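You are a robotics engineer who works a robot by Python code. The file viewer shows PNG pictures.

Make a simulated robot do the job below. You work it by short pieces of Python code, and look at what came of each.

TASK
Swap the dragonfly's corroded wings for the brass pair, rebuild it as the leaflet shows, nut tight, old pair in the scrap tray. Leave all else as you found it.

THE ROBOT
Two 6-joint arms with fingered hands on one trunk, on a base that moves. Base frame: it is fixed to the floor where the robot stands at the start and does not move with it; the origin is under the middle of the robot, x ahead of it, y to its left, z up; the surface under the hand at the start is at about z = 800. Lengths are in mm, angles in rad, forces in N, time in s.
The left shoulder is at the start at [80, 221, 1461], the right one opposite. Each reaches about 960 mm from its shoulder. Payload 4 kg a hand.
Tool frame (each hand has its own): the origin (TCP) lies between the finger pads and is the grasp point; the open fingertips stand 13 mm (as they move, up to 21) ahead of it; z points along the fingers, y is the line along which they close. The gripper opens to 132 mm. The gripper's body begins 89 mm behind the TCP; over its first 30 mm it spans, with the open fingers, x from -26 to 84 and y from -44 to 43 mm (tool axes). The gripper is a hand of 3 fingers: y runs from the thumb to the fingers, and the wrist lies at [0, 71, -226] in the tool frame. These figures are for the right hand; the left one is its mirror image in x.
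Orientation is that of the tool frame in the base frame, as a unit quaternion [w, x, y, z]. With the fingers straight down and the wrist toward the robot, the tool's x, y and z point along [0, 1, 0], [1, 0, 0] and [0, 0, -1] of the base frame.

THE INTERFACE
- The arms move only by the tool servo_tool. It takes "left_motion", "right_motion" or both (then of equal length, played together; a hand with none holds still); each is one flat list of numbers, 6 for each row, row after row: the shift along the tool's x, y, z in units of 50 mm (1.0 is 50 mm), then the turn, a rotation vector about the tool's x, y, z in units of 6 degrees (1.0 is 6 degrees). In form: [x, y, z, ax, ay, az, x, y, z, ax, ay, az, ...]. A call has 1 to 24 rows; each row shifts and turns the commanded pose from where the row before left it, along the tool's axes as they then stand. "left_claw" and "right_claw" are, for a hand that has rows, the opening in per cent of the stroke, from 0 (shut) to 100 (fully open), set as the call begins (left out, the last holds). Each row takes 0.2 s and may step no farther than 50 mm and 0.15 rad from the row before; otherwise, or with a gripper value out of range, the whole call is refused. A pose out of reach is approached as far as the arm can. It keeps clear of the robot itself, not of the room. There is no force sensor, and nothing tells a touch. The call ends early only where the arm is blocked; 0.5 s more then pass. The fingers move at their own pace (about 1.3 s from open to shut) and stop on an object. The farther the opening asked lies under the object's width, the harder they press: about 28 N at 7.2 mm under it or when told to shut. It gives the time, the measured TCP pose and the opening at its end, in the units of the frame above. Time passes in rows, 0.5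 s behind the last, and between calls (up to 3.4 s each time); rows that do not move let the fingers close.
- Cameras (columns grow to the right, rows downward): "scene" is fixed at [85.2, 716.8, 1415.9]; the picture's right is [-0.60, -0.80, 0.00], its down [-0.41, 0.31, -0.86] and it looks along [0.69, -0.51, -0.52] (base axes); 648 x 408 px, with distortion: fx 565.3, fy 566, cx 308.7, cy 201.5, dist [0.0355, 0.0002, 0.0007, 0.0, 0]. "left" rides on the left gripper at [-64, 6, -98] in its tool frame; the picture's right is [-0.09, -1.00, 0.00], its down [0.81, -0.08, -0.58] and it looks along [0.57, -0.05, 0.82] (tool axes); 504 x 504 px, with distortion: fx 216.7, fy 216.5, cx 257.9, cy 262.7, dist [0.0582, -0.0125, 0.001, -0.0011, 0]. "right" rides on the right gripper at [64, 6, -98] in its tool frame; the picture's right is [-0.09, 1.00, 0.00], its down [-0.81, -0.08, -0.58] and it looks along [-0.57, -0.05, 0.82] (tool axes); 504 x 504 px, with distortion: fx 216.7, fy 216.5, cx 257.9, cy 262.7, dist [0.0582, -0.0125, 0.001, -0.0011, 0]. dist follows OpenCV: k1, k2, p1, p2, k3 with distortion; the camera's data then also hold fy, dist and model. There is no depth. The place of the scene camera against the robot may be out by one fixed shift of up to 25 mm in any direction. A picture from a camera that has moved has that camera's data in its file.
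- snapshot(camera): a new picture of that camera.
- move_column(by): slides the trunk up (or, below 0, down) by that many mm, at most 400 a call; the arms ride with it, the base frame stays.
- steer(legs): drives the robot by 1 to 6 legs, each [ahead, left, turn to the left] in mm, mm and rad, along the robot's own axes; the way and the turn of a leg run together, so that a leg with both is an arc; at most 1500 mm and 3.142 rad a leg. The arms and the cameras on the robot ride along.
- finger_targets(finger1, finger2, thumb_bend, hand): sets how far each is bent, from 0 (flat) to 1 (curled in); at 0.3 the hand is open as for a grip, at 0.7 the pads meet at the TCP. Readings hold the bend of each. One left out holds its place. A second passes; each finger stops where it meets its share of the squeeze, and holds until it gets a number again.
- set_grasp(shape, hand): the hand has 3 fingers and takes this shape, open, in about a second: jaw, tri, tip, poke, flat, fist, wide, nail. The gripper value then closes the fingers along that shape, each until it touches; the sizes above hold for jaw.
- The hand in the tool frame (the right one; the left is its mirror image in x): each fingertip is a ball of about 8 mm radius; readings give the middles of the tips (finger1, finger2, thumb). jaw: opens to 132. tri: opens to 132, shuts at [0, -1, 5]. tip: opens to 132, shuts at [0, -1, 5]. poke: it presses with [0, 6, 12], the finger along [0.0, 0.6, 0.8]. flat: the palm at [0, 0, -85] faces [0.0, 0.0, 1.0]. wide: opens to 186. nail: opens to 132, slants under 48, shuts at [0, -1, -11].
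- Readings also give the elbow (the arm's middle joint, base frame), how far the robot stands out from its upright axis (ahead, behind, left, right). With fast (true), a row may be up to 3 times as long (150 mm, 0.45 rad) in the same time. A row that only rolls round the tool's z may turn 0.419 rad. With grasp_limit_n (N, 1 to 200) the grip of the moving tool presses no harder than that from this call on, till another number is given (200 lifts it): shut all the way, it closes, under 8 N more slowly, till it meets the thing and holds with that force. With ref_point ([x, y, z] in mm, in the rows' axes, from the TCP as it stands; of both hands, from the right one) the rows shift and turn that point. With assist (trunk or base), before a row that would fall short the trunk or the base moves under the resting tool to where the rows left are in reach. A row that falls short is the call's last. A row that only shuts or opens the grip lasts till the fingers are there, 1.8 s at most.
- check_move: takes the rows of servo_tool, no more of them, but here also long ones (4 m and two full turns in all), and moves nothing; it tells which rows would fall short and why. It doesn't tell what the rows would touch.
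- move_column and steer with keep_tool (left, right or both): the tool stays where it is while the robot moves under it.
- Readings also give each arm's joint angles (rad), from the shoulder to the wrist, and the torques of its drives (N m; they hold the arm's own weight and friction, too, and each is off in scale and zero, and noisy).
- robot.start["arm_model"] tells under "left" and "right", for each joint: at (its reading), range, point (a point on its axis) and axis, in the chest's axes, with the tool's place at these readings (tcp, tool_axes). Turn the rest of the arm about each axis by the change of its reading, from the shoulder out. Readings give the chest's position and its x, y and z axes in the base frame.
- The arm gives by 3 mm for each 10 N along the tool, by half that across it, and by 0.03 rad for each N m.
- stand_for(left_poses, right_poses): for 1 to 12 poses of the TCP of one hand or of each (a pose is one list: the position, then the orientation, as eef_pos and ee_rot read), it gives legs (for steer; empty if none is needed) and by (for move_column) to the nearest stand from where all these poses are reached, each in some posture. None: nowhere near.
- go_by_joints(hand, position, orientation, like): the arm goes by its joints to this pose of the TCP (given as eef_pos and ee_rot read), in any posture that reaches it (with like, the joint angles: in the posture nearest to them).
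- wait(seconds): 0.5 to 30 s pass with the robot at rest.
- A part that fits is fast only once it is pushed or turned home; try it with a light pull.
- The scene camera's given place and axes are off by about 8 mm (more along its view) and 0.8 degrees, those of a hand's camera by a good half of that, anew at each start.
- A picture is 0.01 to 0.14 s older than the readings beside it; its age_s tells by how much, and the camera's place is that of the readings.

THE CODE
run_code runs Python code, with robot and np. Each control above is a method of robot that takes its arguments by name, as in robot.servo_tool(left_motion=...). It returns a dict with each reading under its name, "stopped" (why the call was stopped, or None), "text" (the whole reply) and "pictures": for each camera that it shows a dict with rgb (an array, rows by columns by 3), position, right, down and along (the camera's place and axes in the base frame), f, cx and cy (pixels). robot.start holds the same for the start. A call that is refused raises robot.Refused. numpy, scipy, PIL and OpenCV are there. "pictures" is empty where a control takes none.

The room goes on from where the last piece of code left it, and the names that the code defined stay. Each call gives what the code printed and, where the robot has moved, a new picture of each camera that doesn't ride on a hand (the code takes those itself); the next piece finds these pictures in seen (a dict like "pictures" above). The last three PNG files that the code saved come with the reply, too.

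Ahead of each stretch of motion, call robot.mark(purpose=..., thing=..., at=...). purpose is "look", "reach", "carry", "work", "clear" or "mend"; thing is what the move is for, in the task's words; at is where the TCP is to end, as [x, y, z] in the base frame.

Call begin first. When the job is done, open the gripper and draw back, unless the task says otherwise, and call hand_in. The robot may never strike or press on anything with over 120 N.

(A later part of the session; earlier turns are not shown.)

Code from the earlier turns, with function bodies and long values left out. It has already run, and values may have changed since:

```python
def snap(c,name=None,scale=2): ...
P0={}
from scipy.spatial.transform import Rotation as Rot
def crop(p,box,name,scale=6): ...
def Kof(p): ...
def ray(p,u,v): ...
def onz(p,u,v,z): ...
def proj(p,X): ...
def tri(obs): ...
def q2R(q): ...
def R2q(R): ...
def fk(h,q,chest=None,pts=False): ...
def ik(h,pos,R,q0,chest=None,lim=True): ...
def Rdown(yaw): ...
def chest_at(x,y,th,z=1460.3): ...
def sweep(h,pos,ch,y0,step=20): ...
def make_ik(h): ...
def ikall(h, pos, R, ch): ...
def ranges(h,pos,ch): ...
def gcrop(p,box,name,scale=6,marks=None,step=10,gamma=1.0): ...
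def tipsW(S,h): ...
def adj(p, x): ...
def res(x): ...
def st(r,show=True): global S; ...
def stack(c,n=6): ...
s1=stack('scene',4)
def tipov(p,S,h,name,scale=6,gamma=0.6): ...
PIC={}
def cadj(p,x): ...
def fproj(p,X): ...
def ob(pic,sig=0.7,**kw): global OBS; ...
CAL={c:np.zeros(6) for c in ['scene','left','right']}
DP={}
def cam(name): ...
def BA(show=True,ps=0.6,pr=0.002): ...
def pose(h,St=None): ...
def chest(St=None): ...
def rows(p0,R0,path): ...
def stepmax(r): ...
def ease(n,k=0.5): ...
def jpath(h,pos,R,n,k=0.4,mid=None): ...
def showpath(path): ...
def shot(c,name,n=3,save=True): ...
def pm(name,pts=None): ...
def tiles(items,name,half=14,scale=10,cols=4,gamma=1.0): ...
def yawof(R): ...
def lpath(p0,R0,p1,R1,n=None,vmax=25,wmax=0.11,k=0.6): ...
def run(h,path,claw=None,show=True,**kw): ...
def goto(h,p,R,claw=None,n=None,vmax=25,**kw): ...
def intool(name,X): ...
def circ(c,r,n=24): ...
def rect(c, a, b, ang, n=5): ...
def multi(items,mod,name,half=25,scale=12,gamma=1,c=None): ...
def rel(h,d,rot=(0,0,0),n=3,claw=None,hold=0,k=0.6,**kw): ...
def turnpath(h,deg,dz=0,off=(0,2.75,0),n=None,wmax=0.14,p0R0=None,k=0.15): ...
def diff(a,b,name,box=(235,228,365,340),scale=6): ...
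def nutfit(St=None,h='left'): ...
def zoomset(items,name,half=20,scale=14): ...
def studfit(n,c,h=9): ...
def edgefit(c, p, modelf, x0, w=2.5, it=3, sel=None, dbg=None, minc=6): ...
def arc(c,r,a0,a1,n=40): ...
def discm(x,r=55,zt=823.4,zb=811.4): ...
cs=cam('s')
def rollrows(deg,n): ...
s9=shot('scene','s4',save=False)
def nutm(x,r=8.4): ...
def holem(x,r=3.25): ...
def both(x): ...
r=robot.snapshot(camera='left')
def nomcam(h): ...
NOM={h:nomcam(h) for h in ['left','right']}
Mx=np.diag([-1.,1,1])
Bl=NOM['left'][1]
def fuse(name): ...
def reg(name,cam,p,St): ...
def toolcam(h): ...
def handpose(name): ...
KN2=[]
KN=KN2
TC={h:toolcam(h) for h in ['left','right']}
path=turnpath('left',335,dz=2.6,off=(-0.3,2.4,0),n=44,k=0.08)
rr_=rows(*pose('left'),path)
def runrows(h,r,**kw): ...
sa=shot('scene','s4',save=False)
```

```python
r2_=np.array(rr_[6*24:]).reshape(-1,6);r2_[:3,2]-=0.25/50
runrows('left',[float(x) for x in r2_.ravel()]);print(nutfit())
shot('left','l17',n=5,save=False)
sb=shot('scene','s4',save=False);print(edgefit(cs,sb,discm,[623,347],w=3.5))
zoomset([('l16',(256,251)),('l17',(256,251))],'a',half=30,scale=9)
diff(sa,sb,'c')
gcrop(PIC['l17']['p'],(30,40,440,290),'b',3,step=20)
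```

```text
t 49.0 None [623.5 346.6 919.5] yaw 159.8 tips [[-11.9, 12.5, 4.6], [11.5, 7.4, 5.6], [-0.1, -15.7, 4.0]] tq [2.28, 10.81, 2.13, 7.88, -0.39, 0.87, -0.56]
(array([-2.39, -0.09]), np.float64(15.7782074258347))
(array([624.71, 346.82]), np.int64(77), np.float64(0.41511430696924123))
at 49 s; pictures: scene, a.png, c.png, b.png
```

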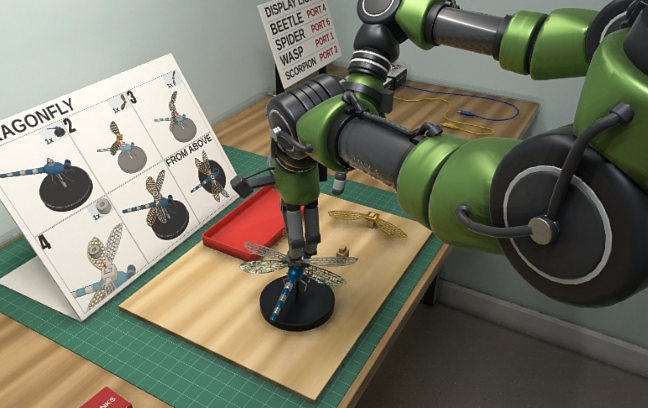

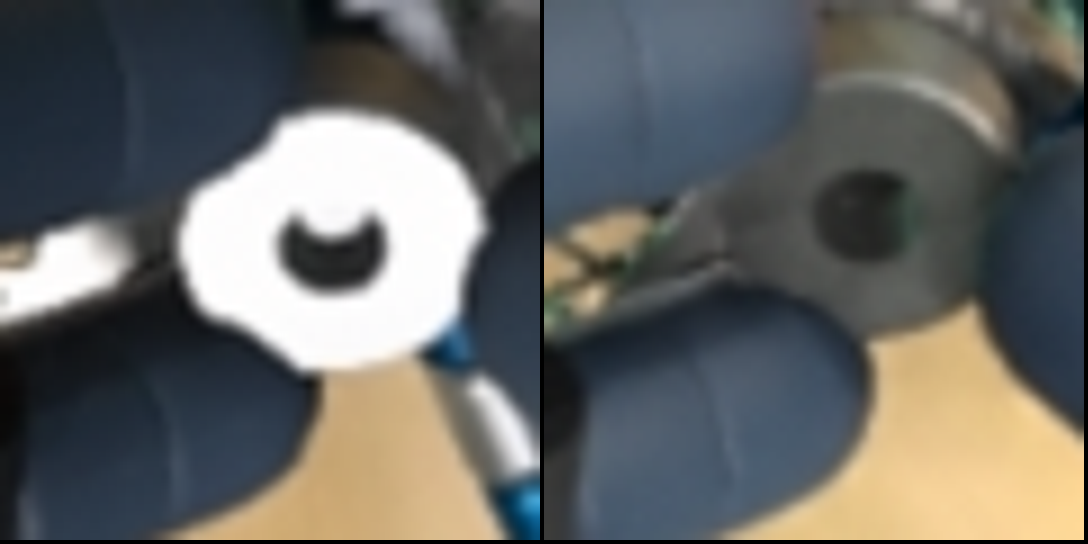

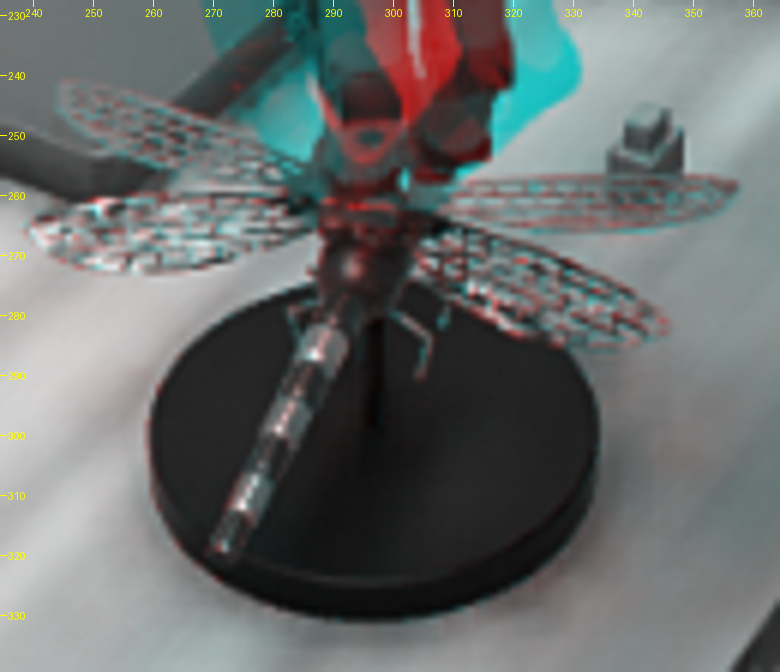

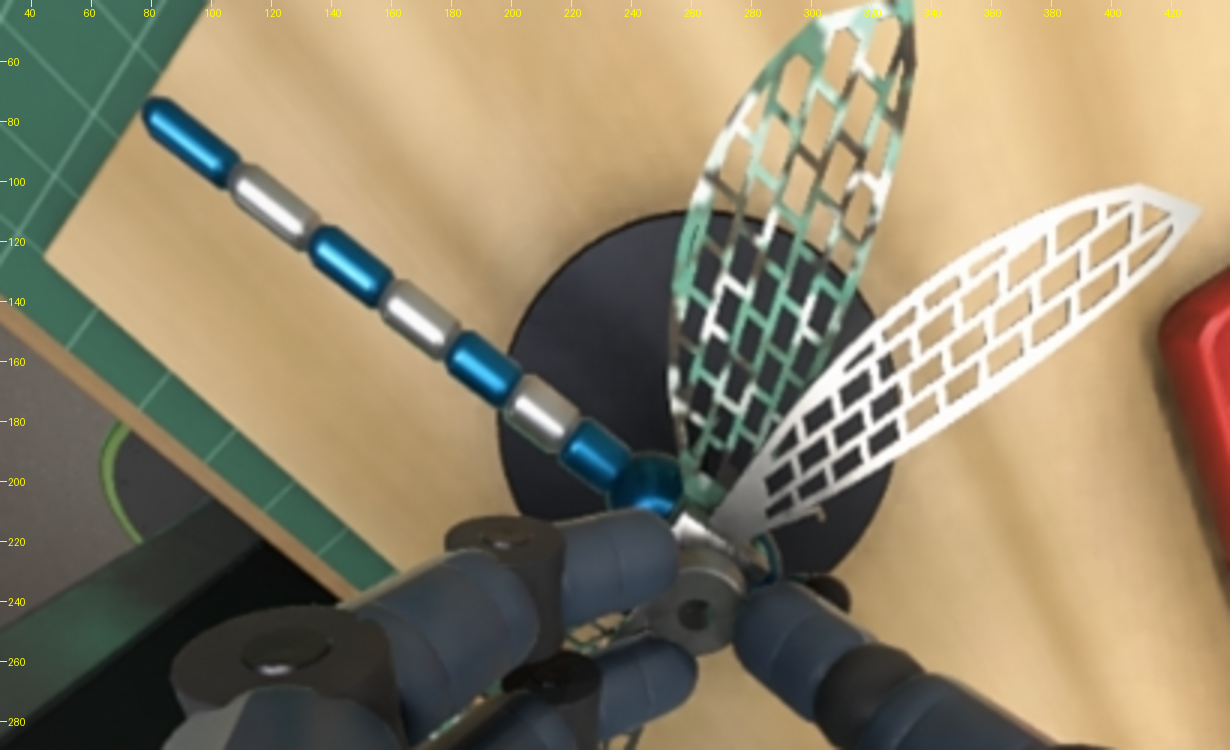

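```python
r=[0]*6+[-2.8/50,-0.3/50,-2.5/50,0,0,0]+rollrows(-335,20)+[0,-2.5/50,0,0,0,0]
st(robot.servo_tool(left_motion=r,left_claw=30))
shot('left','l18',n=4,save=False)
s9=shot('scene','s4',save=False);print(edgefit(cs,s9,discm,[623,347],w=3.5))
zoomset([('l13',(256,241)),('l18',(256,241)),(s1,(298,258)),(s9,(298,258))],'a',half=35,scale=8)
print(studfit('l18',(257,243)))
```

```text
t 55.0 stopped None base [156.3, 175.2, 0.408] chest [159.4, 179.0, 1583.1]
left [627.0, 351.8, 922.3] yaw -175.2 z [-0.011, -0.0, -1.0] w 40.1 jaw q [-0.574, 0.12, 0.0, 1.367, -0.216, -0.824, -2.801]
right [696.6, 167.5, 958.3] yaw -66.8 z [-0.0, 0.002, -1.0] w 131.8 jaw q [0.183, 0.093, 0.0, 1.503, 0.693, -1.702, 1.452]
(array([624.86, 346.53]), np.int64(78), np.float64(0.5483619712398824))
(array([  275.45,   259.62,    27.85,  2435.38, -1282.52,  2871.87]), np.float64(16.178610617113247))
at 55 s; pictures: scene, a.png
```

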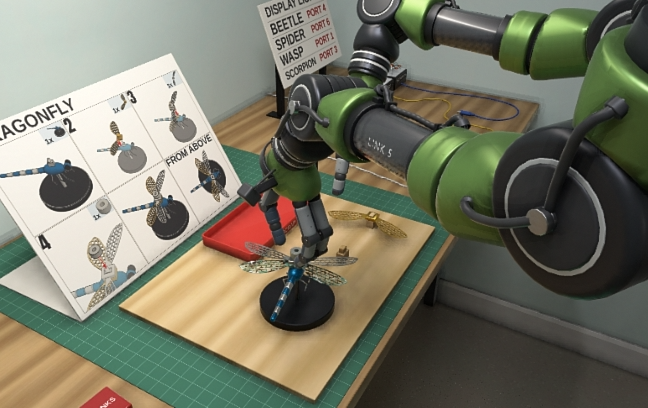

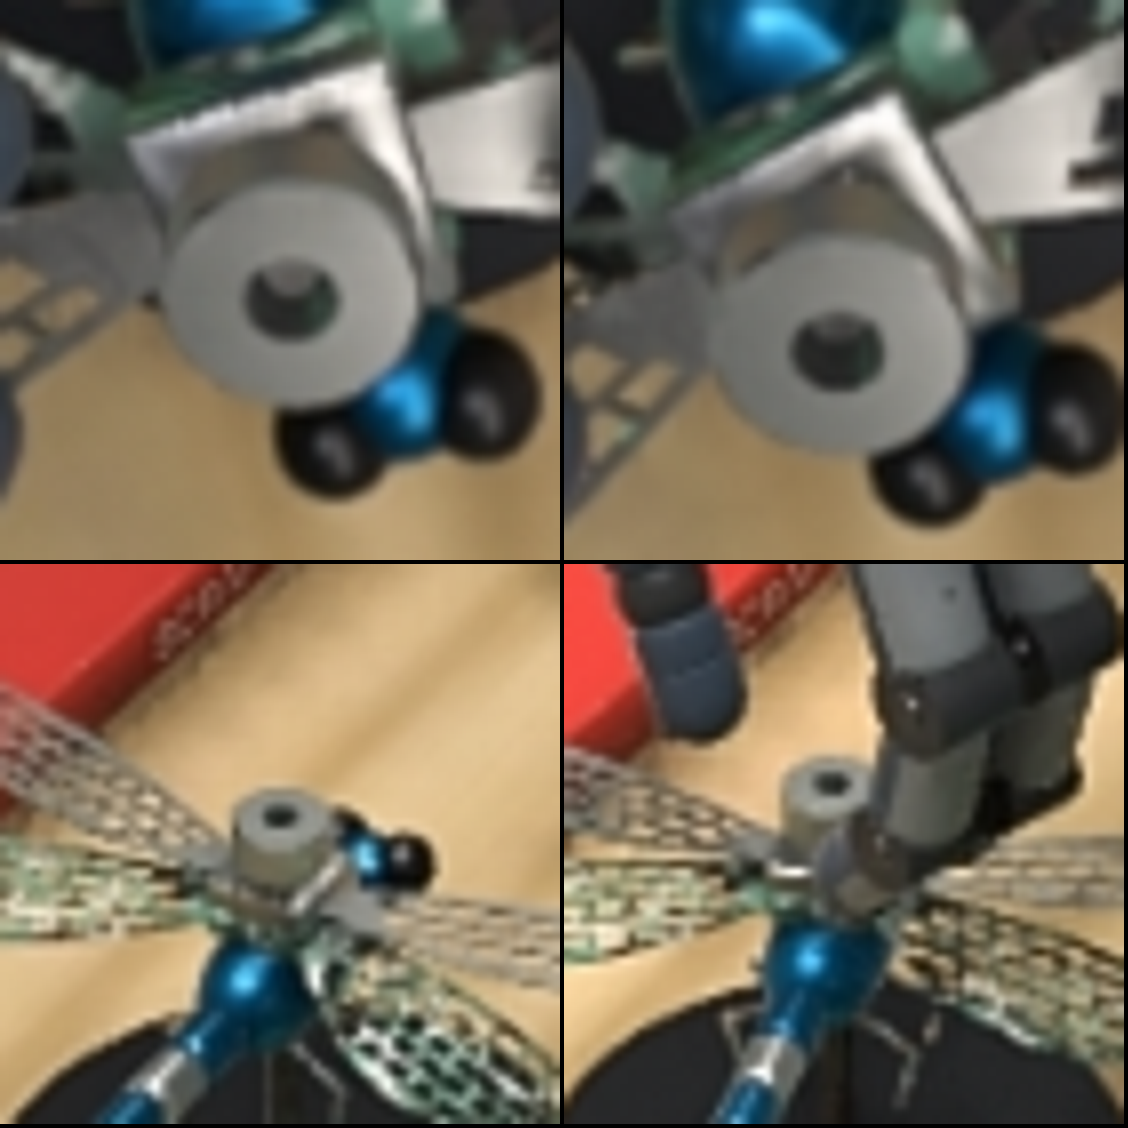

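```python
print(studfit('l18',(255,249)))
X=onz(TC['left'],255.2,249.5,7.8);print(X,PIC['l18']['pose'][0],PIC['l13']['pose'][0],PIC['l14']['pose'][0],PIC['l15']['pose'][0])
print(edgefit(TC['left'],PIC['l18']['p'],lambda x:nutm([x[0],x[1],7.8],x[2]),[X[0],X[1],8.6],w=1.8))
print(onz(cs,296.2,250.3,914.4),onz(cs,297.5,254.3,912.1))
rel('left',[X[0]+0.1,X[1]-2.6,6.0],n=2,claw=18)
shot('left','l19',save=False);print(studfit('l19',(256,250)))
zoomset([('l14',(256,251)),('l19',(256,251))],'a',half=45,scale=6)
```

```text
(array([254.59, 249.53,   5.83,   0.02,  -4.77,   3.79]), np.float64(9.544585622444535))
[3.39 3.17 7.8 ] [626.27 351.34 922.53] [623.13 350.23 922.73] [623.18 349.05 915.55] [622.36 349.18 915.45]
(array([3.4 , 3.43, 8.85]), np.int64(36), np.float64(0.12244919874899346))
[622.99 347.21 914.4 ] [616.87 349.44 912.1 ]
t 56.0 None left [626.2 346.4 916.6] err [-0.45 -1.87  0.29] rot err [0. 0. 0.] yaw -175.2 w 23.3 q [-0.583, 0.126, 0.0, 1.346, -0.227, -0.81, -2.786] tips [[-11.9, 16.9, 3.5], [10.9, 19.0, 3.9], [-0.3, -17.7, 3.7]] tq [0.92, 9.69, 1.97, 6.31, -0.02, 0.19, -0.1]
(array([256.33, 248.18,   6.14,  -3.62,   3.66,   7.31]), np.float64(11.291109872371178))
at 56 s; pictures: scene, a.png
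```

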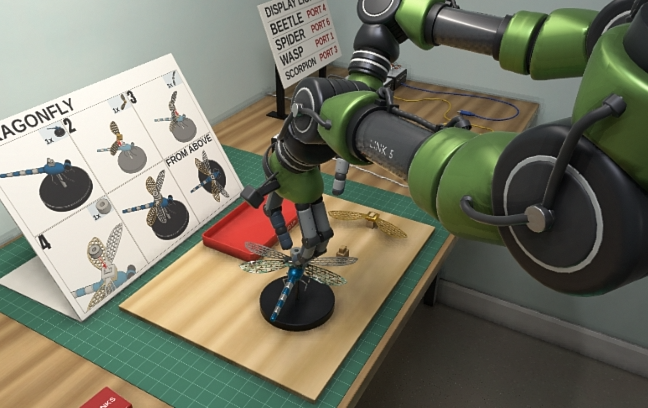

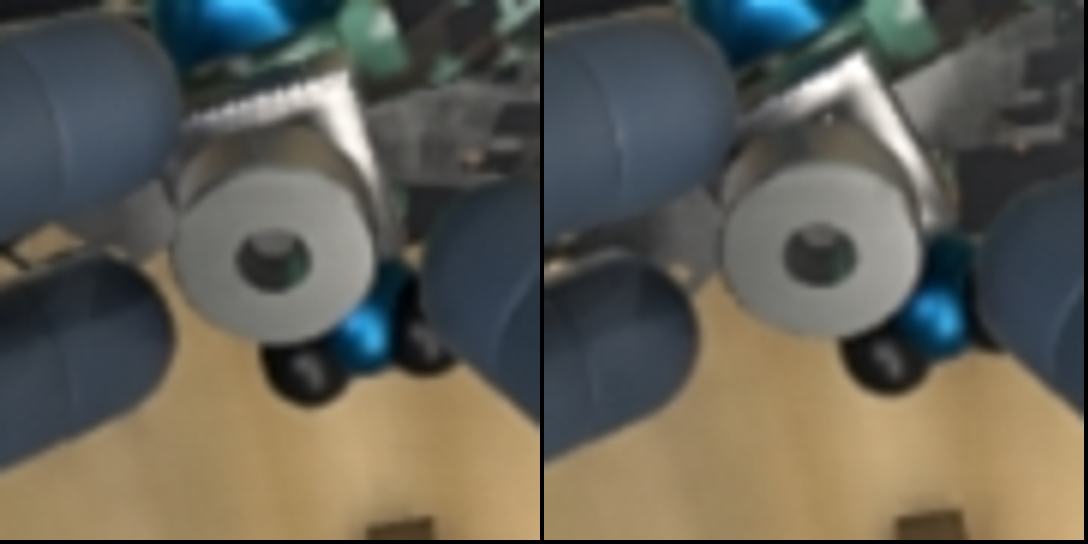

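```python
p,R=pose('left');p1=p+R@np.array([-0.6,0,0])
path=[(p1,R)]*3+turnpath('left',100,dz=1.2,off=(0,2.9,0),n=14,k=0.15,p0R0=(p1,R))
run('left',path,claw=2);print(nutfit())
shot('left','l20',n=4,save=False)
sa=shot('scene','s4',save=False);print(edgefit(cs,sa,discm,[624,347],w=3.5))
zoomset([('l19',(256,251)),('l20',(256,251)),(s9,(298,256)),(sa,(298,256))],'a',half=25,scale=11)
diff(s9,sa,'c')
```

```text
t 60.5 None left [622.7 351.4 916.6] err [ 0.18  1.84 -1.2 ] rot err [ 0.47 -0.35 -0.19] yaw -75.4 w 9.9 q [-0.668, 0.414, 0.0, 0.937, -0.599, -1.703, -1.025] tips [[-12.1, 10.2, 4.1], [11.7, 12.2, 5.2], [-0.2, -10.9, 3.2]] tq [0.73, 15.31, 2.31, 7.9, -0.16, -0.61, 0.05]
(array([0.46, 3.38]), np.float64(14.291600298160681))
(array([625.95, 346.46]), np.int64(78), np.float64(0.3182874685725839))
at 61 s; pictures: scene, a.png, c.png
```

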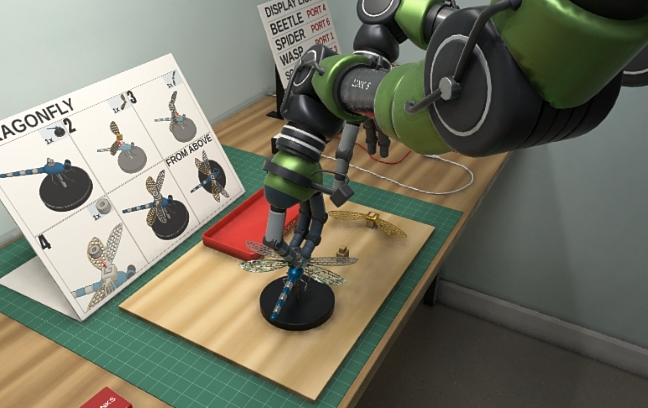

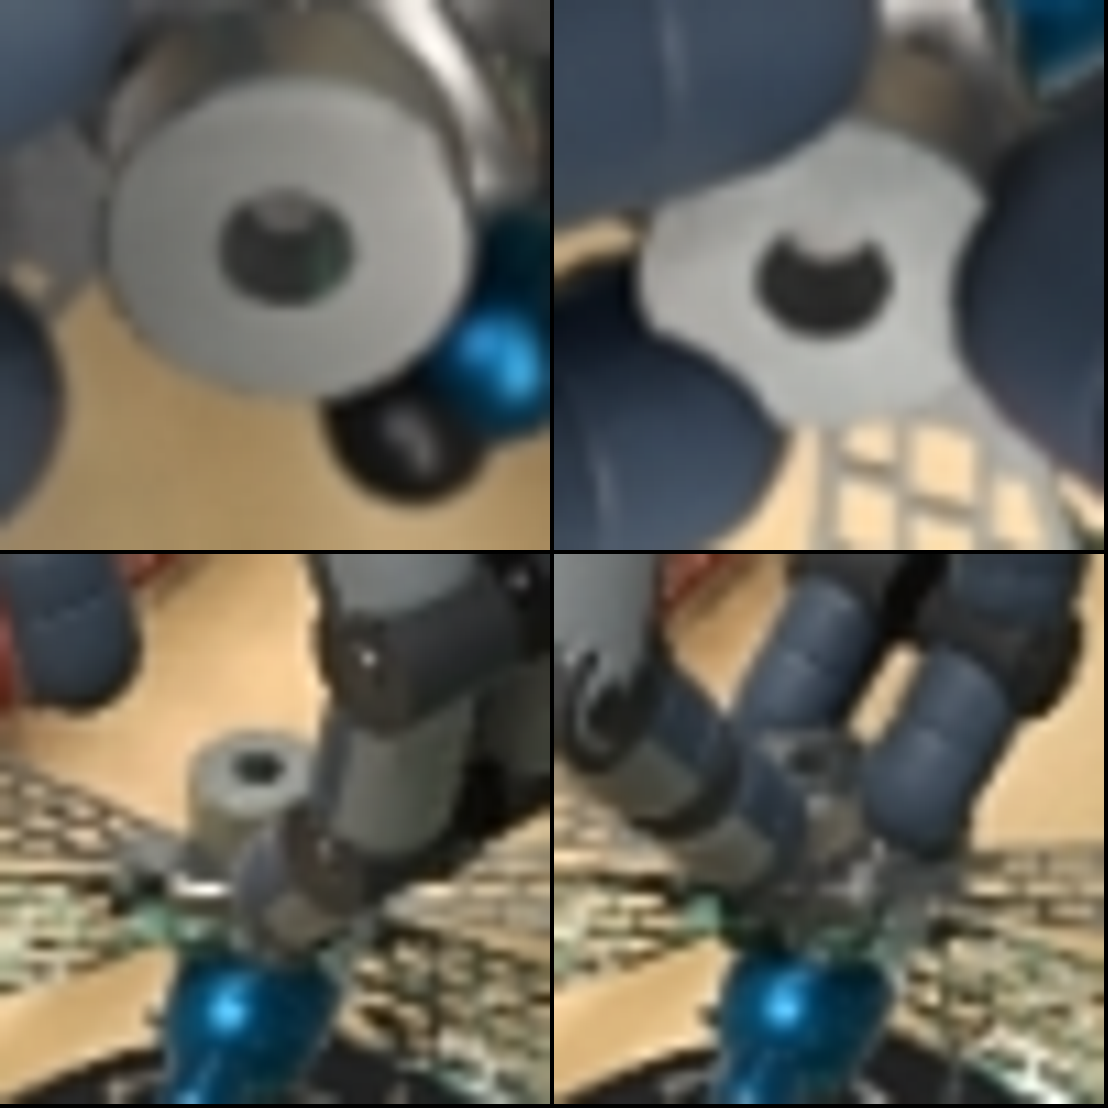

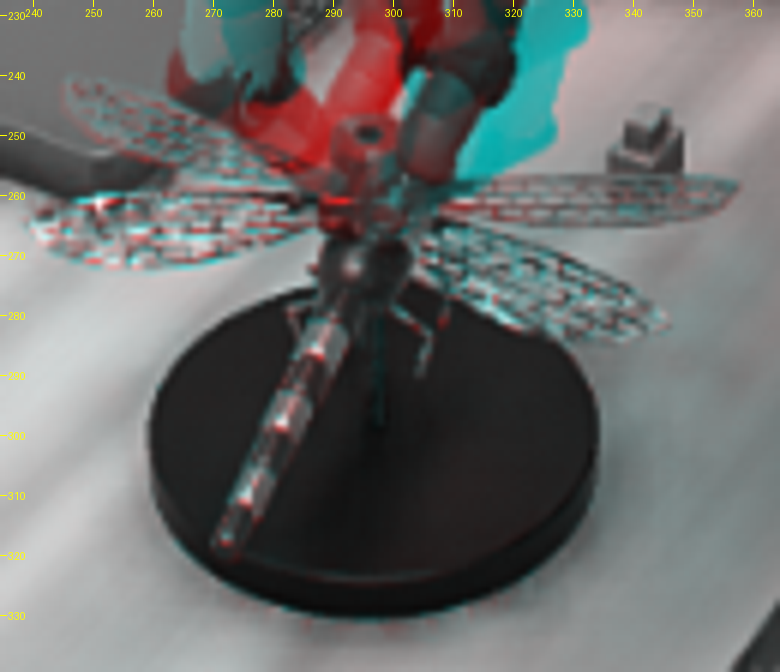

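```python
path=turnpath('left',135,dz=0.3,off=(0.4,3.3,0),n=19,k=0.15)
run('left',path);print(nutfit())
shot('left','l21',n=4,save=False)
sb=shot('scene','s4',save=False);print(edgefit(cs,sb,discm,[624,347],w=3.5))
zoomset([('l20',(256,251)),('l21',(256,251)),(sa,(298,256)),(sb,(298,256))],'a',half=25,scale=11)
diff(sa,sb,'c')
```

```text
t 64.9 None left [624.  344.6 916.7] err [ 1.41 -0.66 -0.2 ] rot err [-0.28  0.44  0.28] yaw 59.9 w 10.1 q [-0.428, 0.436, 0.0, 0.901, 0.6, -1.703, 1.033] tips [[-12.6, 8.8, 4.4], [12.2, 12.2, 3.9], [-0.2, -10.9, 3.2]] tq [2.53, 15.7, 2.35, 6.45, 0.35, -0.75, 0.02]
(array([0.77, 3.46]), np.float64(14.392444754392312))
(array([625.76, 346.7 ]), np.int64(78), np.float64(0.4385588947652106))
at 65 s; pictures: scene, a.png, c.png
```

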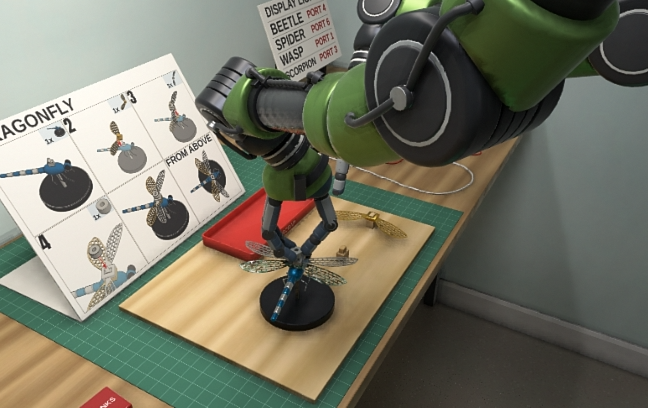

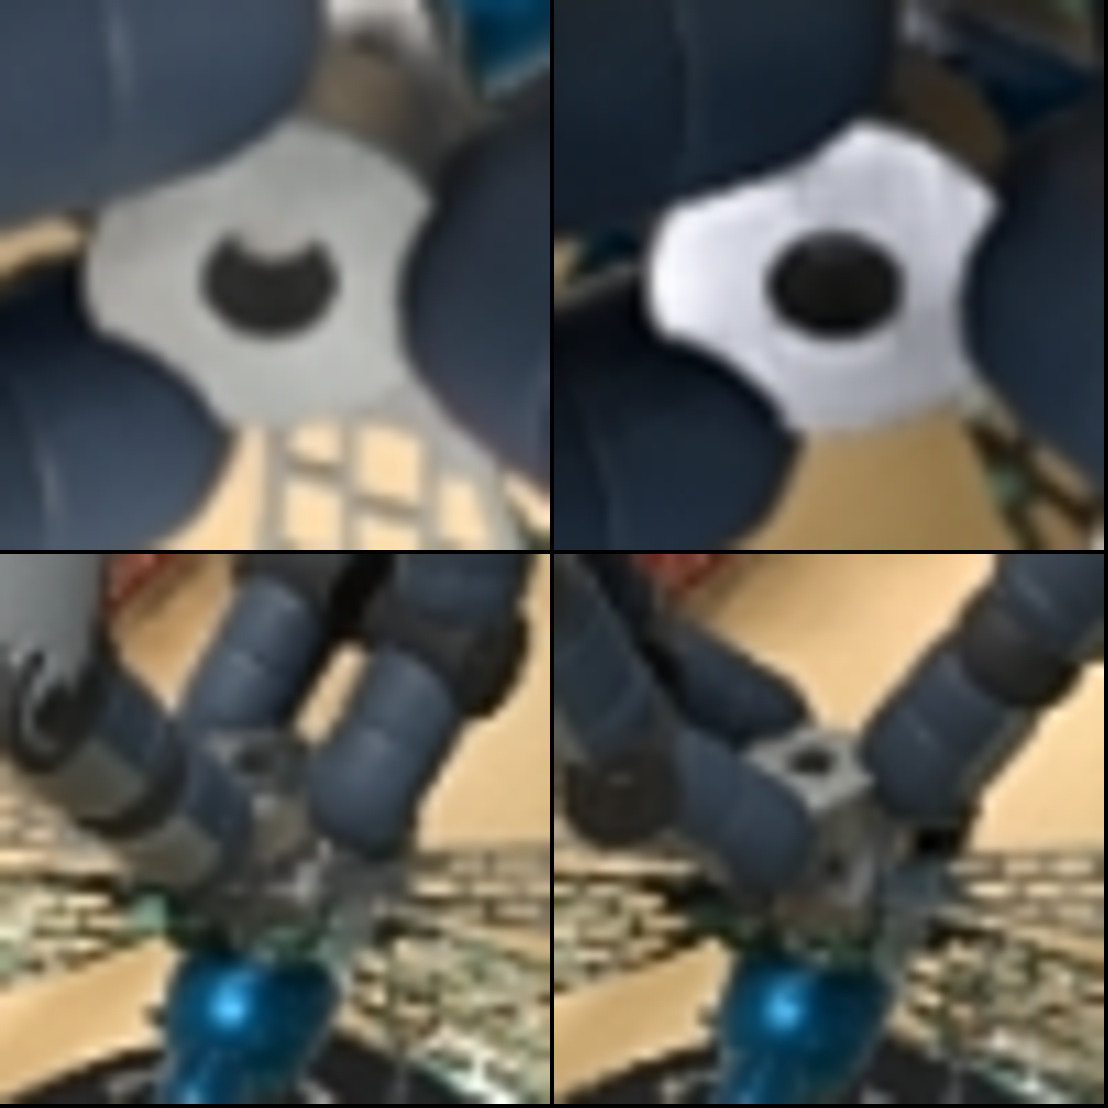

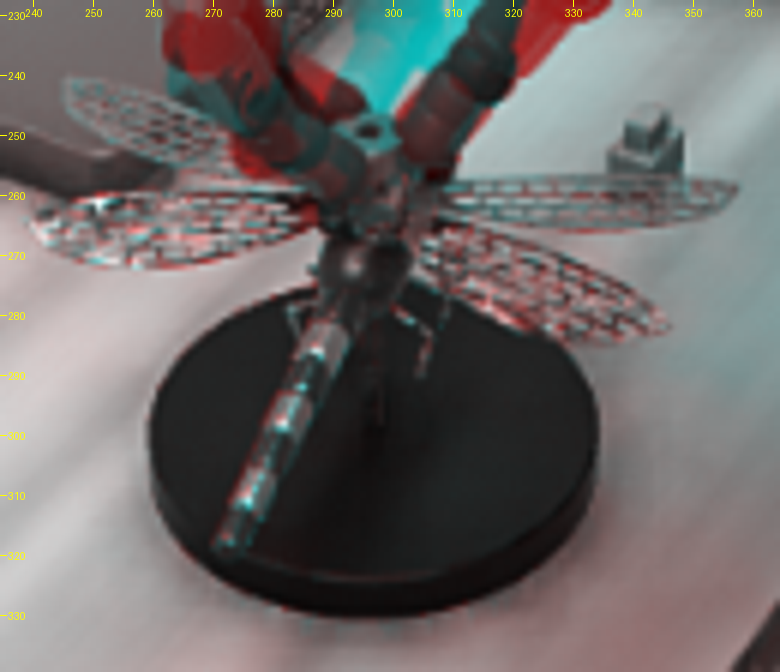

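```python
path=turnpath('left',100,dz=0.3,off=(0.6,3.4,0),n=14,k=0.15)
run('left',path);print(nutfit())
shot('left','l22',n=4,save=False)
sc_=shot('scene','s4',save=False);print(edgefit(cs,sc_,discm,[624,347],w=3.5))
zoomset([('l21',(256,251)),('l22',(256,251)),(sb,(298,256)),(sc_,(298,256))],'a',half=25,scale=11)
diff(sb,sc_,'c')
diff(PIC['l17']['p'],PIC['l22']['p'],'b',box=(30,40,440,290),scale=3)
print(PIC['l22']['pose'][0],PIC['l21']['pose'][0],PIC['l20']['pose'][0],PIC['l19']['pose'][0],PIC['l17']['pose'][0])
```

```text
t 68.8 None left [629.4 348.3 917.6] err [0.81 1.06 0.6 ] rot err [-0.17 -0.24 -0.23] yaw 159.6 w 10.1 q [-0.504, 0.119, 0.0, 1.349, 0.25, -0.798, 2.77] tips [[-12.6, 8.8, 4.4], [12.2, 12.2, 3.9], [-0.2, -10.9, 3.2]] tq [2.77, 12.65, 2.58, 8.93, 0.06, 0.83, -0.3]
(array([0.77, 3.46]), np.float64(14.392444754392312))
(array([625.77, 346.28]), np.int64(78), np.float64(0.5496710491103183))
[628.06 347.98 918.22] [623.84 344.27 916.77] [621.92 351.81 916.68] [626.24 346.71 916.96] [623.14 346.69 919.56]
at 69 s; pictures: scene, a.png, c.png, b.png
```

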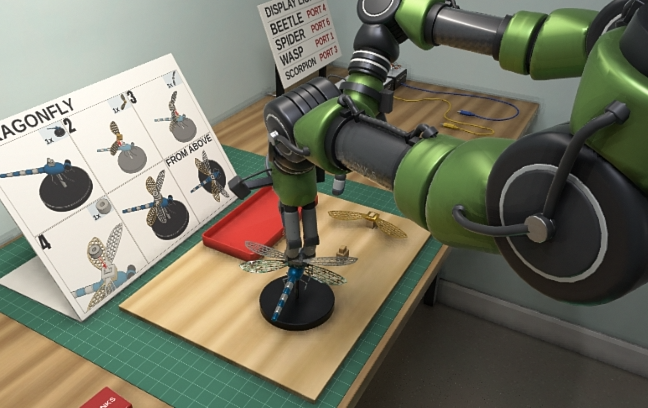

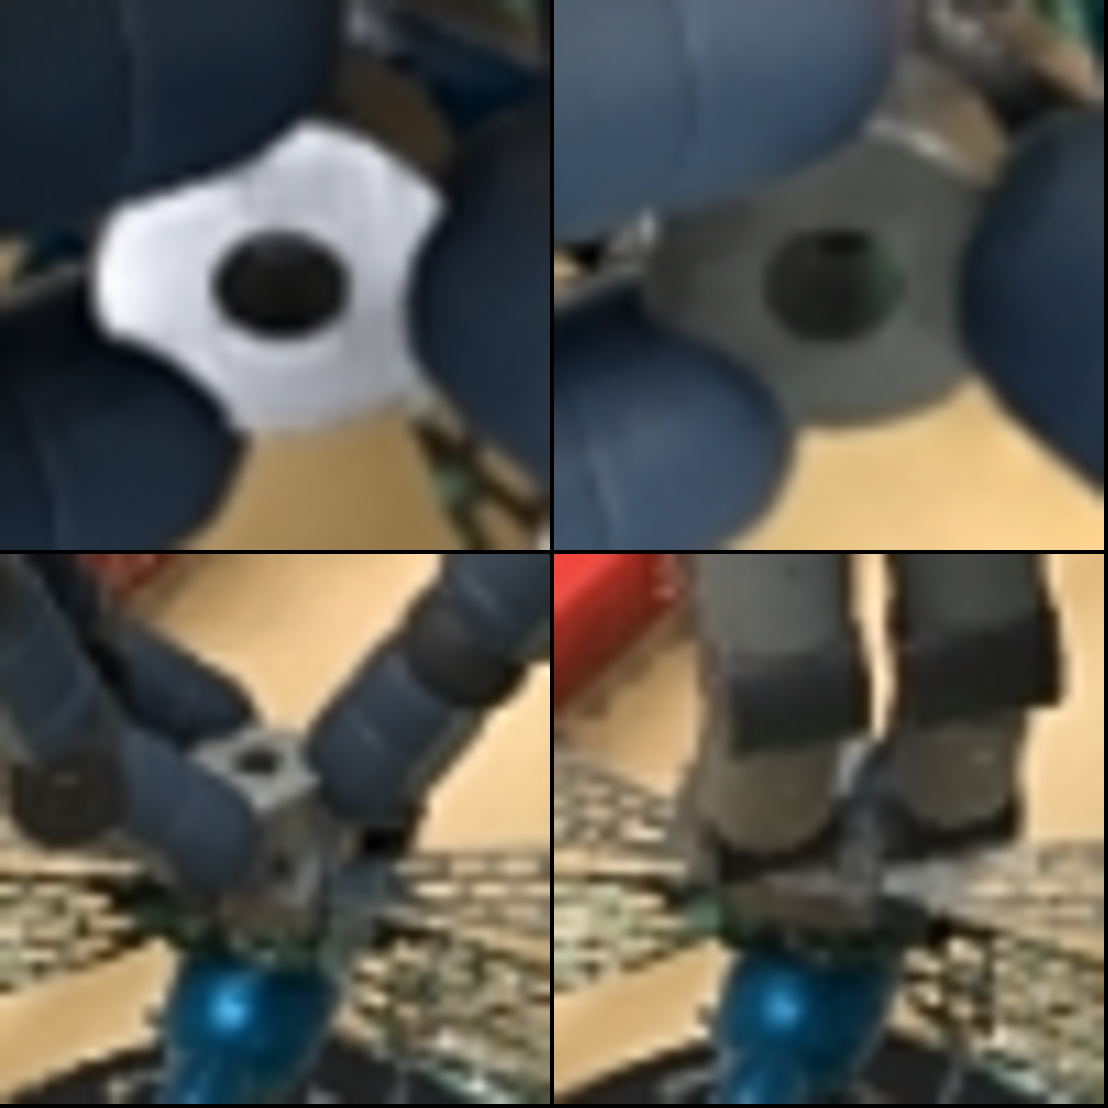

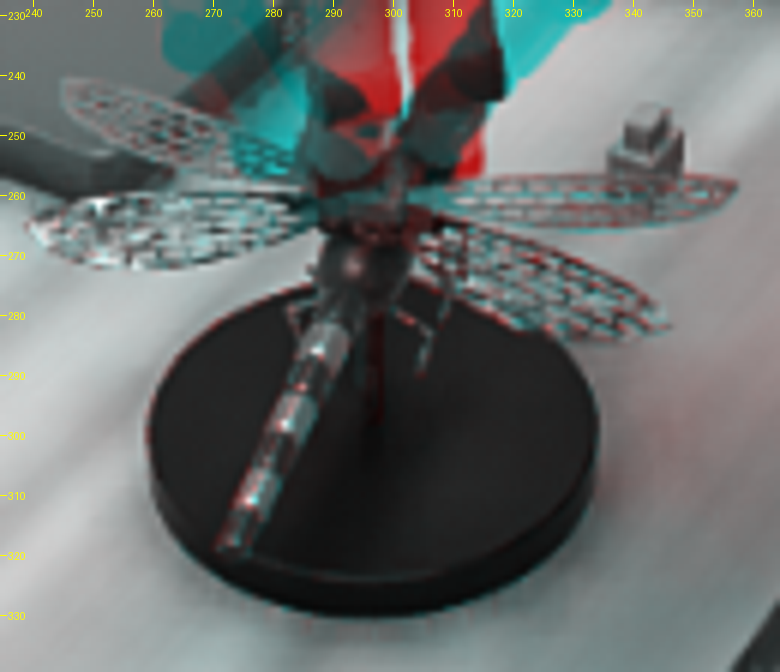

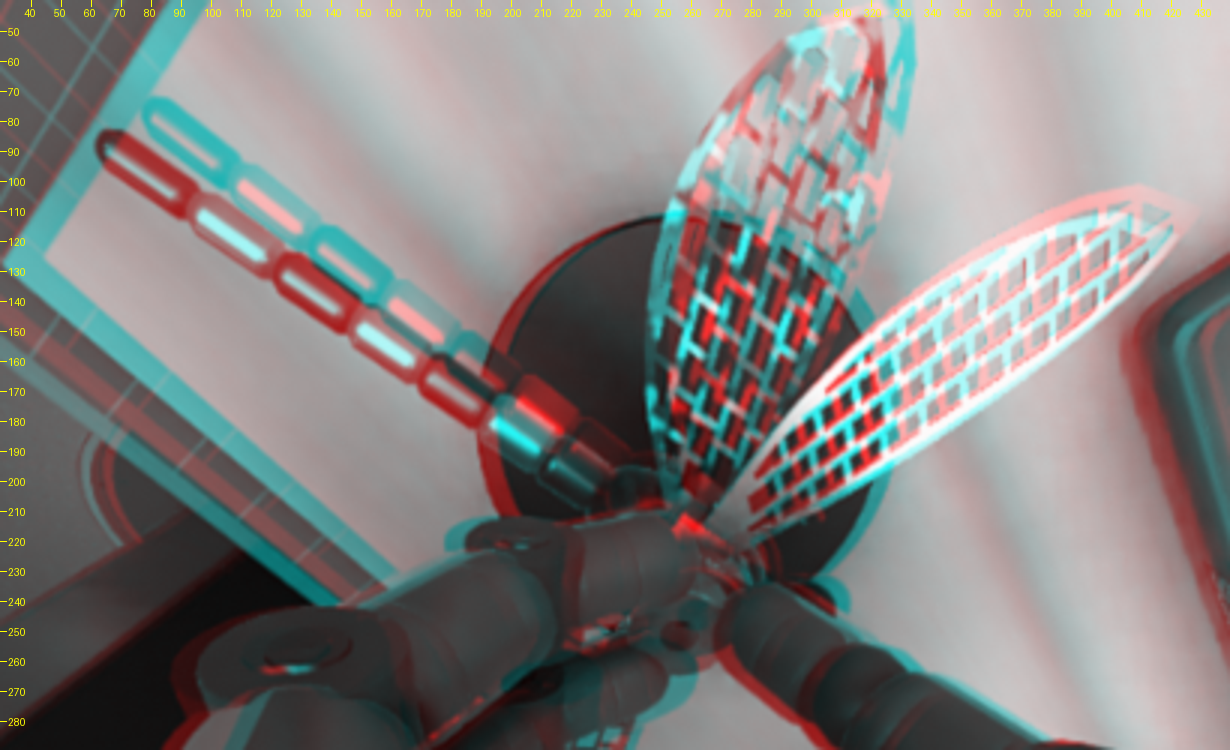

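```python
r=[0]*6+[0.8/50,3.4/50,-4/50,0,0,0]+rollrows(-335,20)+[0,-2.9/50,0,0,0,0]
st(robot.servo_tool(left_motion=r,left_claw=30));print(S['left_joint torques'])
shot('left','l23',n=4,save=False)
s9=shot('scene','s4',save=False);print(edgefit(cs,s9,discm,[625,347],w=3.5))
zoomset([('l18',(256,245)),('l23',(256,245)),(s1,(298,258)),(s9,(298,258))],'a',half=35,scale=8)
print(PIC['l23']['pose'][0])
```

```text
t 75.3 stopped None base [156.3, 175.2, 0.408] chest [160.0, 180.2, 1583.8]
left [629.2, 348.4, 921.7] yaw -175.0 z [0.0, -0.011, -1.0] w 41.5 jaw q [-0.574, 0.119, 0.0, 1.368, -0.209, -0.813, -2.796]
right [696.4, 167.6, 958.3] yaw -66.8 z [-0.0, 0.002, -1.0] w 131.8 jaw q [0.183, 0.093, 0.0, 1.503, 0.693, -1.702, 1.452]
[0.71, 9.38, 1.43, 5.67, 0.18, 0.33, -0.21]
(array([625.85, 346.29]), np.int64(78), np.float64(0.5032958093744067))
[628.37 349.6  922.31]
at 75 s; pictures: scene, a.png
```

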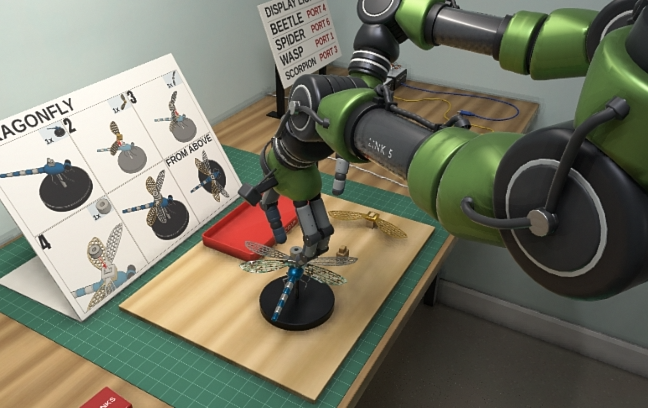

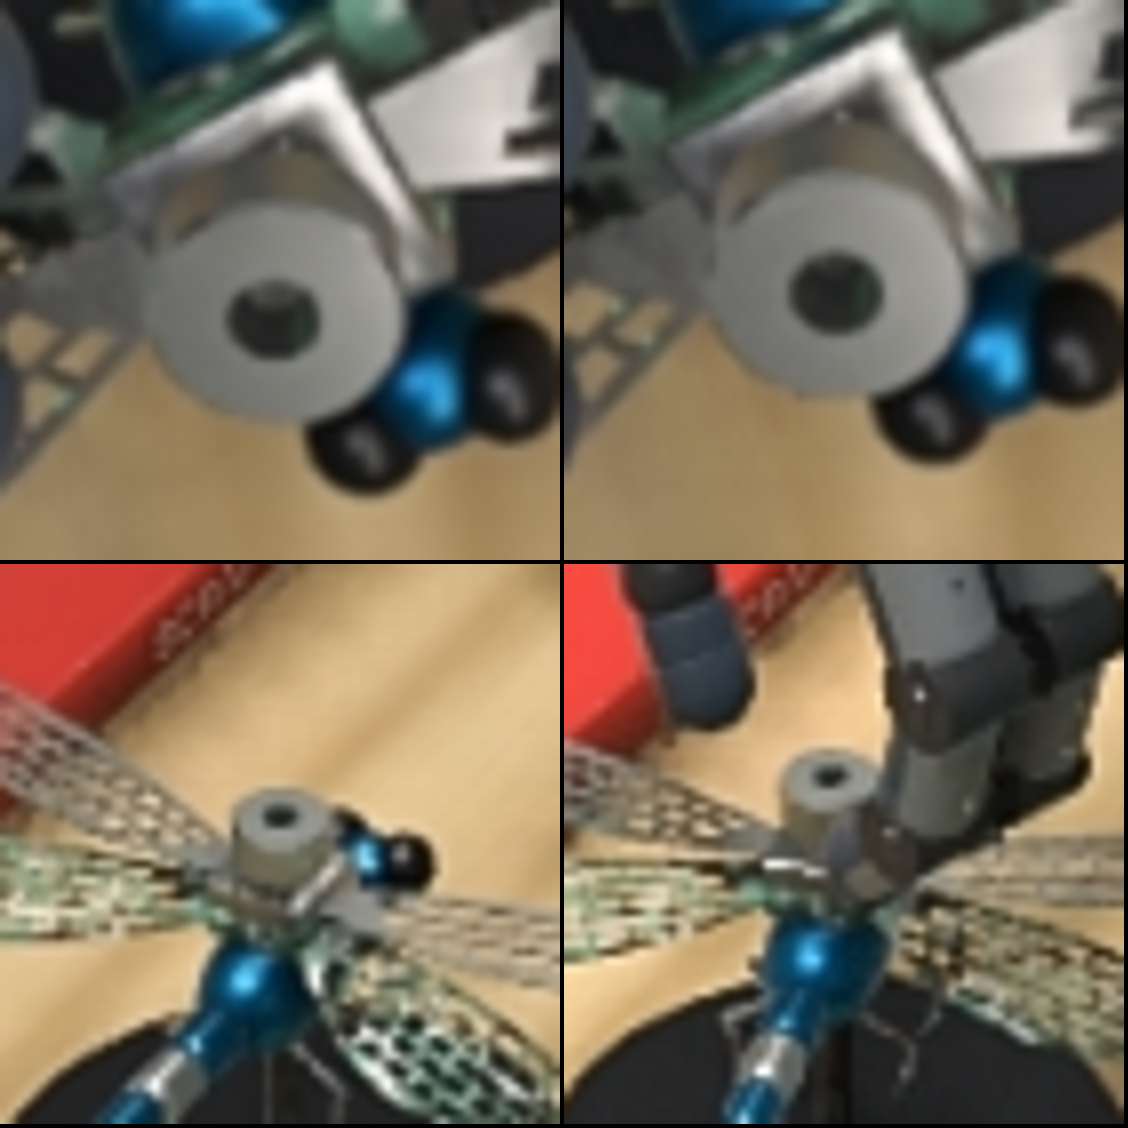

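```python
X=onz(TC['left'],254.6,246.2,7.3);print(X,edgefit(TC['left'],PIC['l23']['p'],lambda x:nutm([x[0],x[1],7.3],x[2]),[X[0],X[1],8.6],w=1.8))
rel('left',[X[0]-0.2,X[1]-2.9,6.0],n=2,claw=18)
shot('left','l24',save=False)
X=onz(TC['left'],256,250,1.3);o=edgefit(TC['left'],PIC['l24']['p'],lambda x:nutm([x[0],x[1],1.3],x[2]),[X[0],X[1],8.6],w=3);print(o)
zoomset([('l19',(256,251)),('l24',(256,251))],'a',half=45,scale=6)
```

```text
[1.04 3.72 7.3 ] (array([0.98, 3.79, 8.83]), np.int64(35), np.float64(0.20007068728931227))
t 76.3 None left [628.3 347.6 914.6] err [-0.16  0.18 -1.11] rot err [0. 0. 0.] yaw -175.0 w 23.2 q [-0.578, 0.12, 0.0, 1.346, -0.218, -0.794, -2.784] tips [[-12.1, 19.5, 4.4], [12.0, 18.7, 5.0], [0.1, -18.1, 3.9]] tq [1.32, 9.87, 2.0, 5.99, 0.19, 0.3, -0.06]
(array([0.26, 2.33, 8.72]), np.int64(36), np.float64(0.3088651094686164))
at 76 s; pictures: scene, a.png
```

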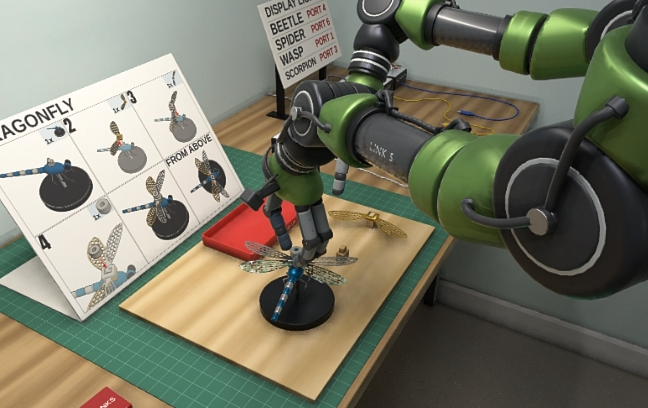

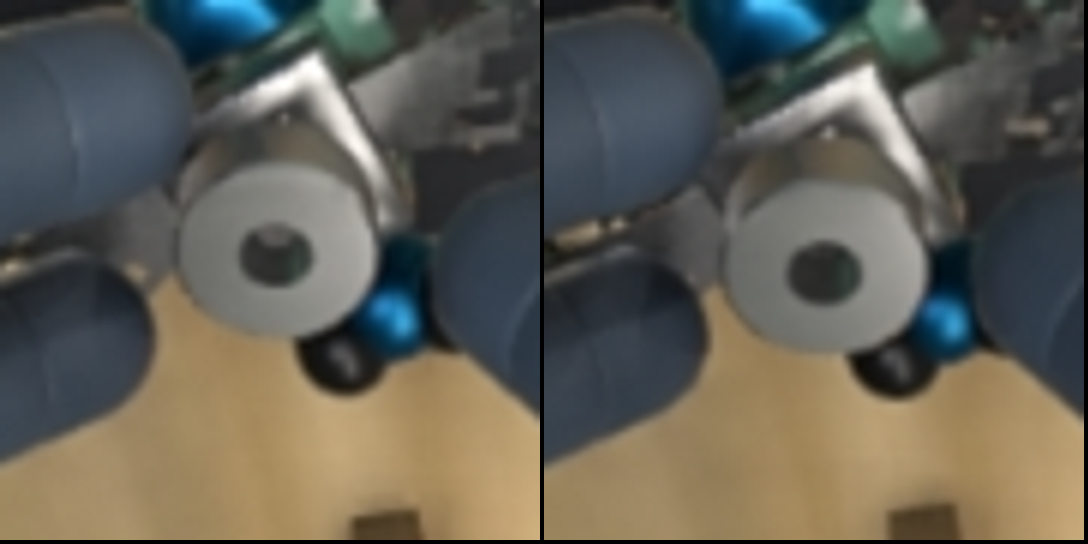

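```python
p,R=pose('left')
path=[(p,R)]*3+turnpath('left',120,dz=1.2,off=(0.2,2.9,0),n=17,k=0.15)
run('left',path,claw=2);print(nutfit())
shot('left','l25',n=4,save=False)
sa=shot('scene','s4',save=False);print(edgefit(cs,sa,discm,[625,347],w=3.5))
zoomset([('l24',(256,251)),('l25',(256,251)),(s9,(298,256)),(sa,(298,256))],'a',half=25,scale=11)
diff(s9,sa,'c');print(PIC['l24']['pose'][0],PIC['l25']['pose'][0])
```

```text
t 81.4 None left [622.1 347.5 916. ] err [-1.5  -1.91  0.2 ] rot err [-0.14 -0.11 -0.7 ] yaw -55.7 w 6.4 q [-0.649, 0.485, 0.0, 0.82, -0.466, -1.824, -0.724] tips [[-11.4, 5.3, 3.3], [11.6, 17.2, 7.5], [-0.1, -9.6, 3.1]] tq [5.42, 14.08, 1.71, 4.64, -1.38, -1.13, 0.37]
(array([3.43, 4.81]), np.float64(14.838697212952184))
(array([628.1 , 341.94]), np.int64(80), np.float64(0.21596195275216526))
[627.28 347.99 915.17] [621.31 347.69 916.81]
at 81 s; pictures: scene, a.png, c.png
```

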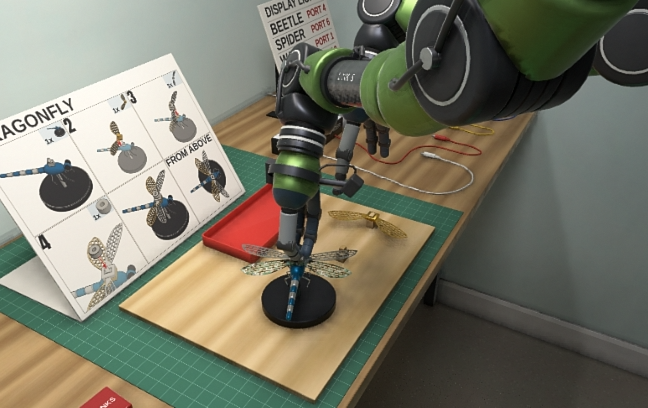

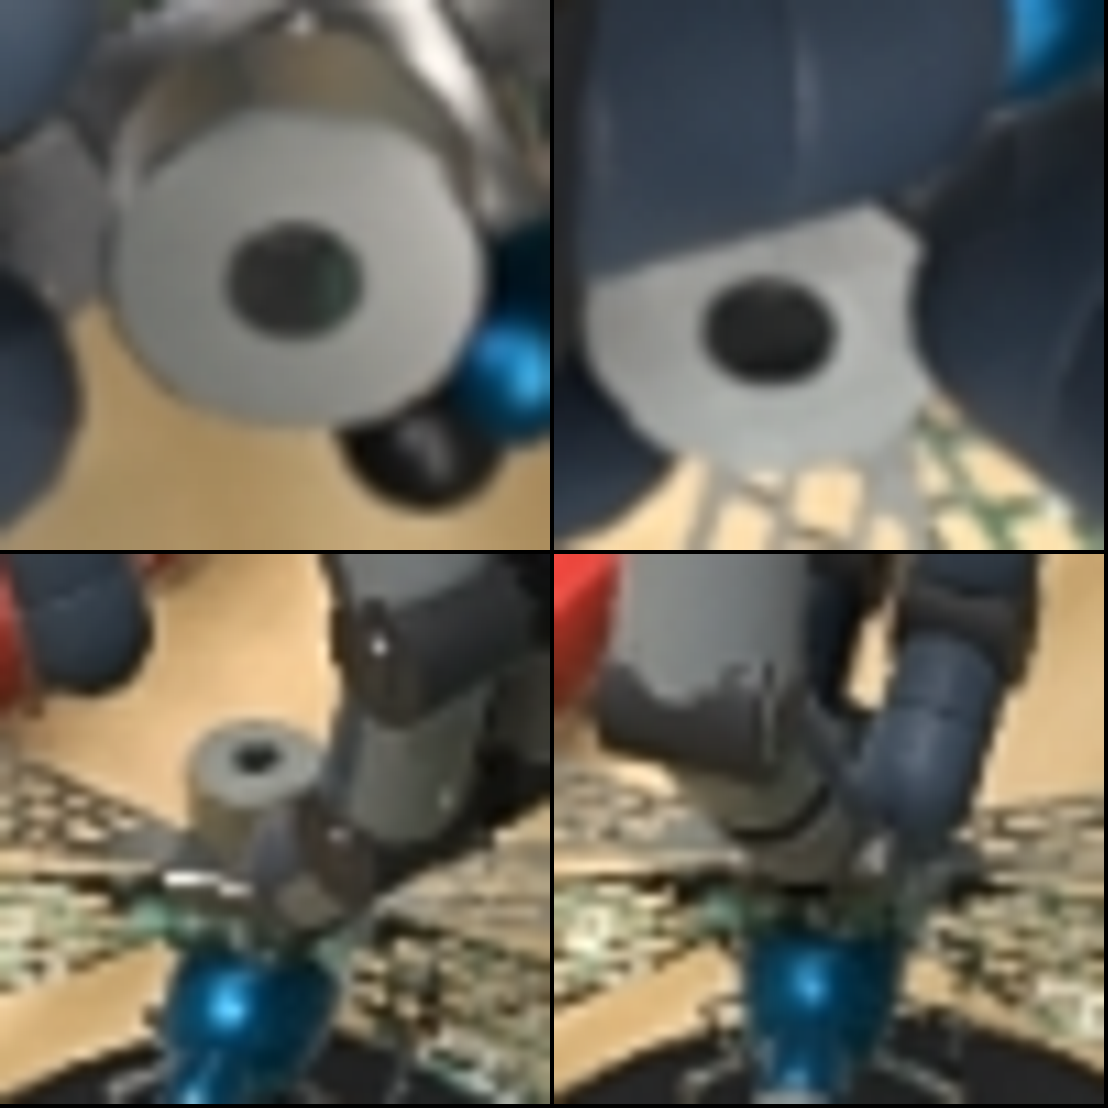

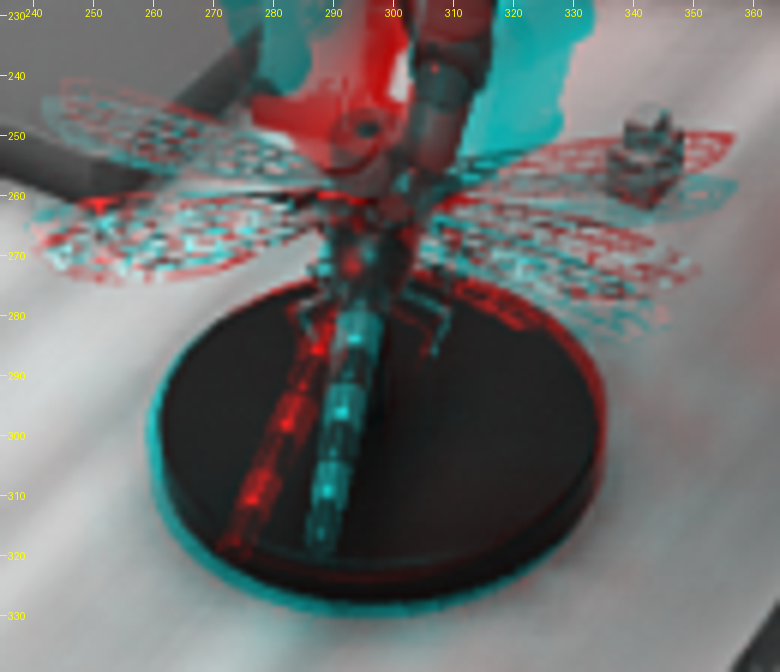

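```python
robot.mark(purpose='mend',thing="the dragonfly's nut",at=[624,345,919])
p,R=pose('left')
p1=p+np.array([0,-1.0,0]);p2=p1+R@np.array([1.5,1.5,-2.0])
run('left',[(p1,R),(p1,R),(p2,R)],claw=20)
shot('left','l26',n=4)
sb=shot('scene','s4',save=False);print(edgefit(cs,sb,discm,[628,342],w=3.5))
zoomset([('l25',(256,251)),('l26',(256,251)),(sa,(298,256)),(sb,(298,256))],'a',half=35,scale=8)
print(PIC['l26']['pose'][0])
```

```text
t 82.6 None left [625.7 347.6 920. ] err [1.54 1.5  1.98] rot err [0.22 0.07 0.33] yaw -55.3 w 29.4 q [-0.648, 0.501, 0.0, 0.806, -0.468, -1.827, -0.723] tips [[-11.6, 27.0, 5.8], [11.6, 23.0, 4.6], [-0.2, -21.4, 3.9]] tq [1.9, 12.91, 2.84, 5.05, -0.06, -1.17, -0.14]
(array([627.74, 342.23]), np.int64(79), np.float64(0.45207002507702543))
[624.47 348.17 920.04]
at 83 s; pictures: scene, l26.png, a.png
```

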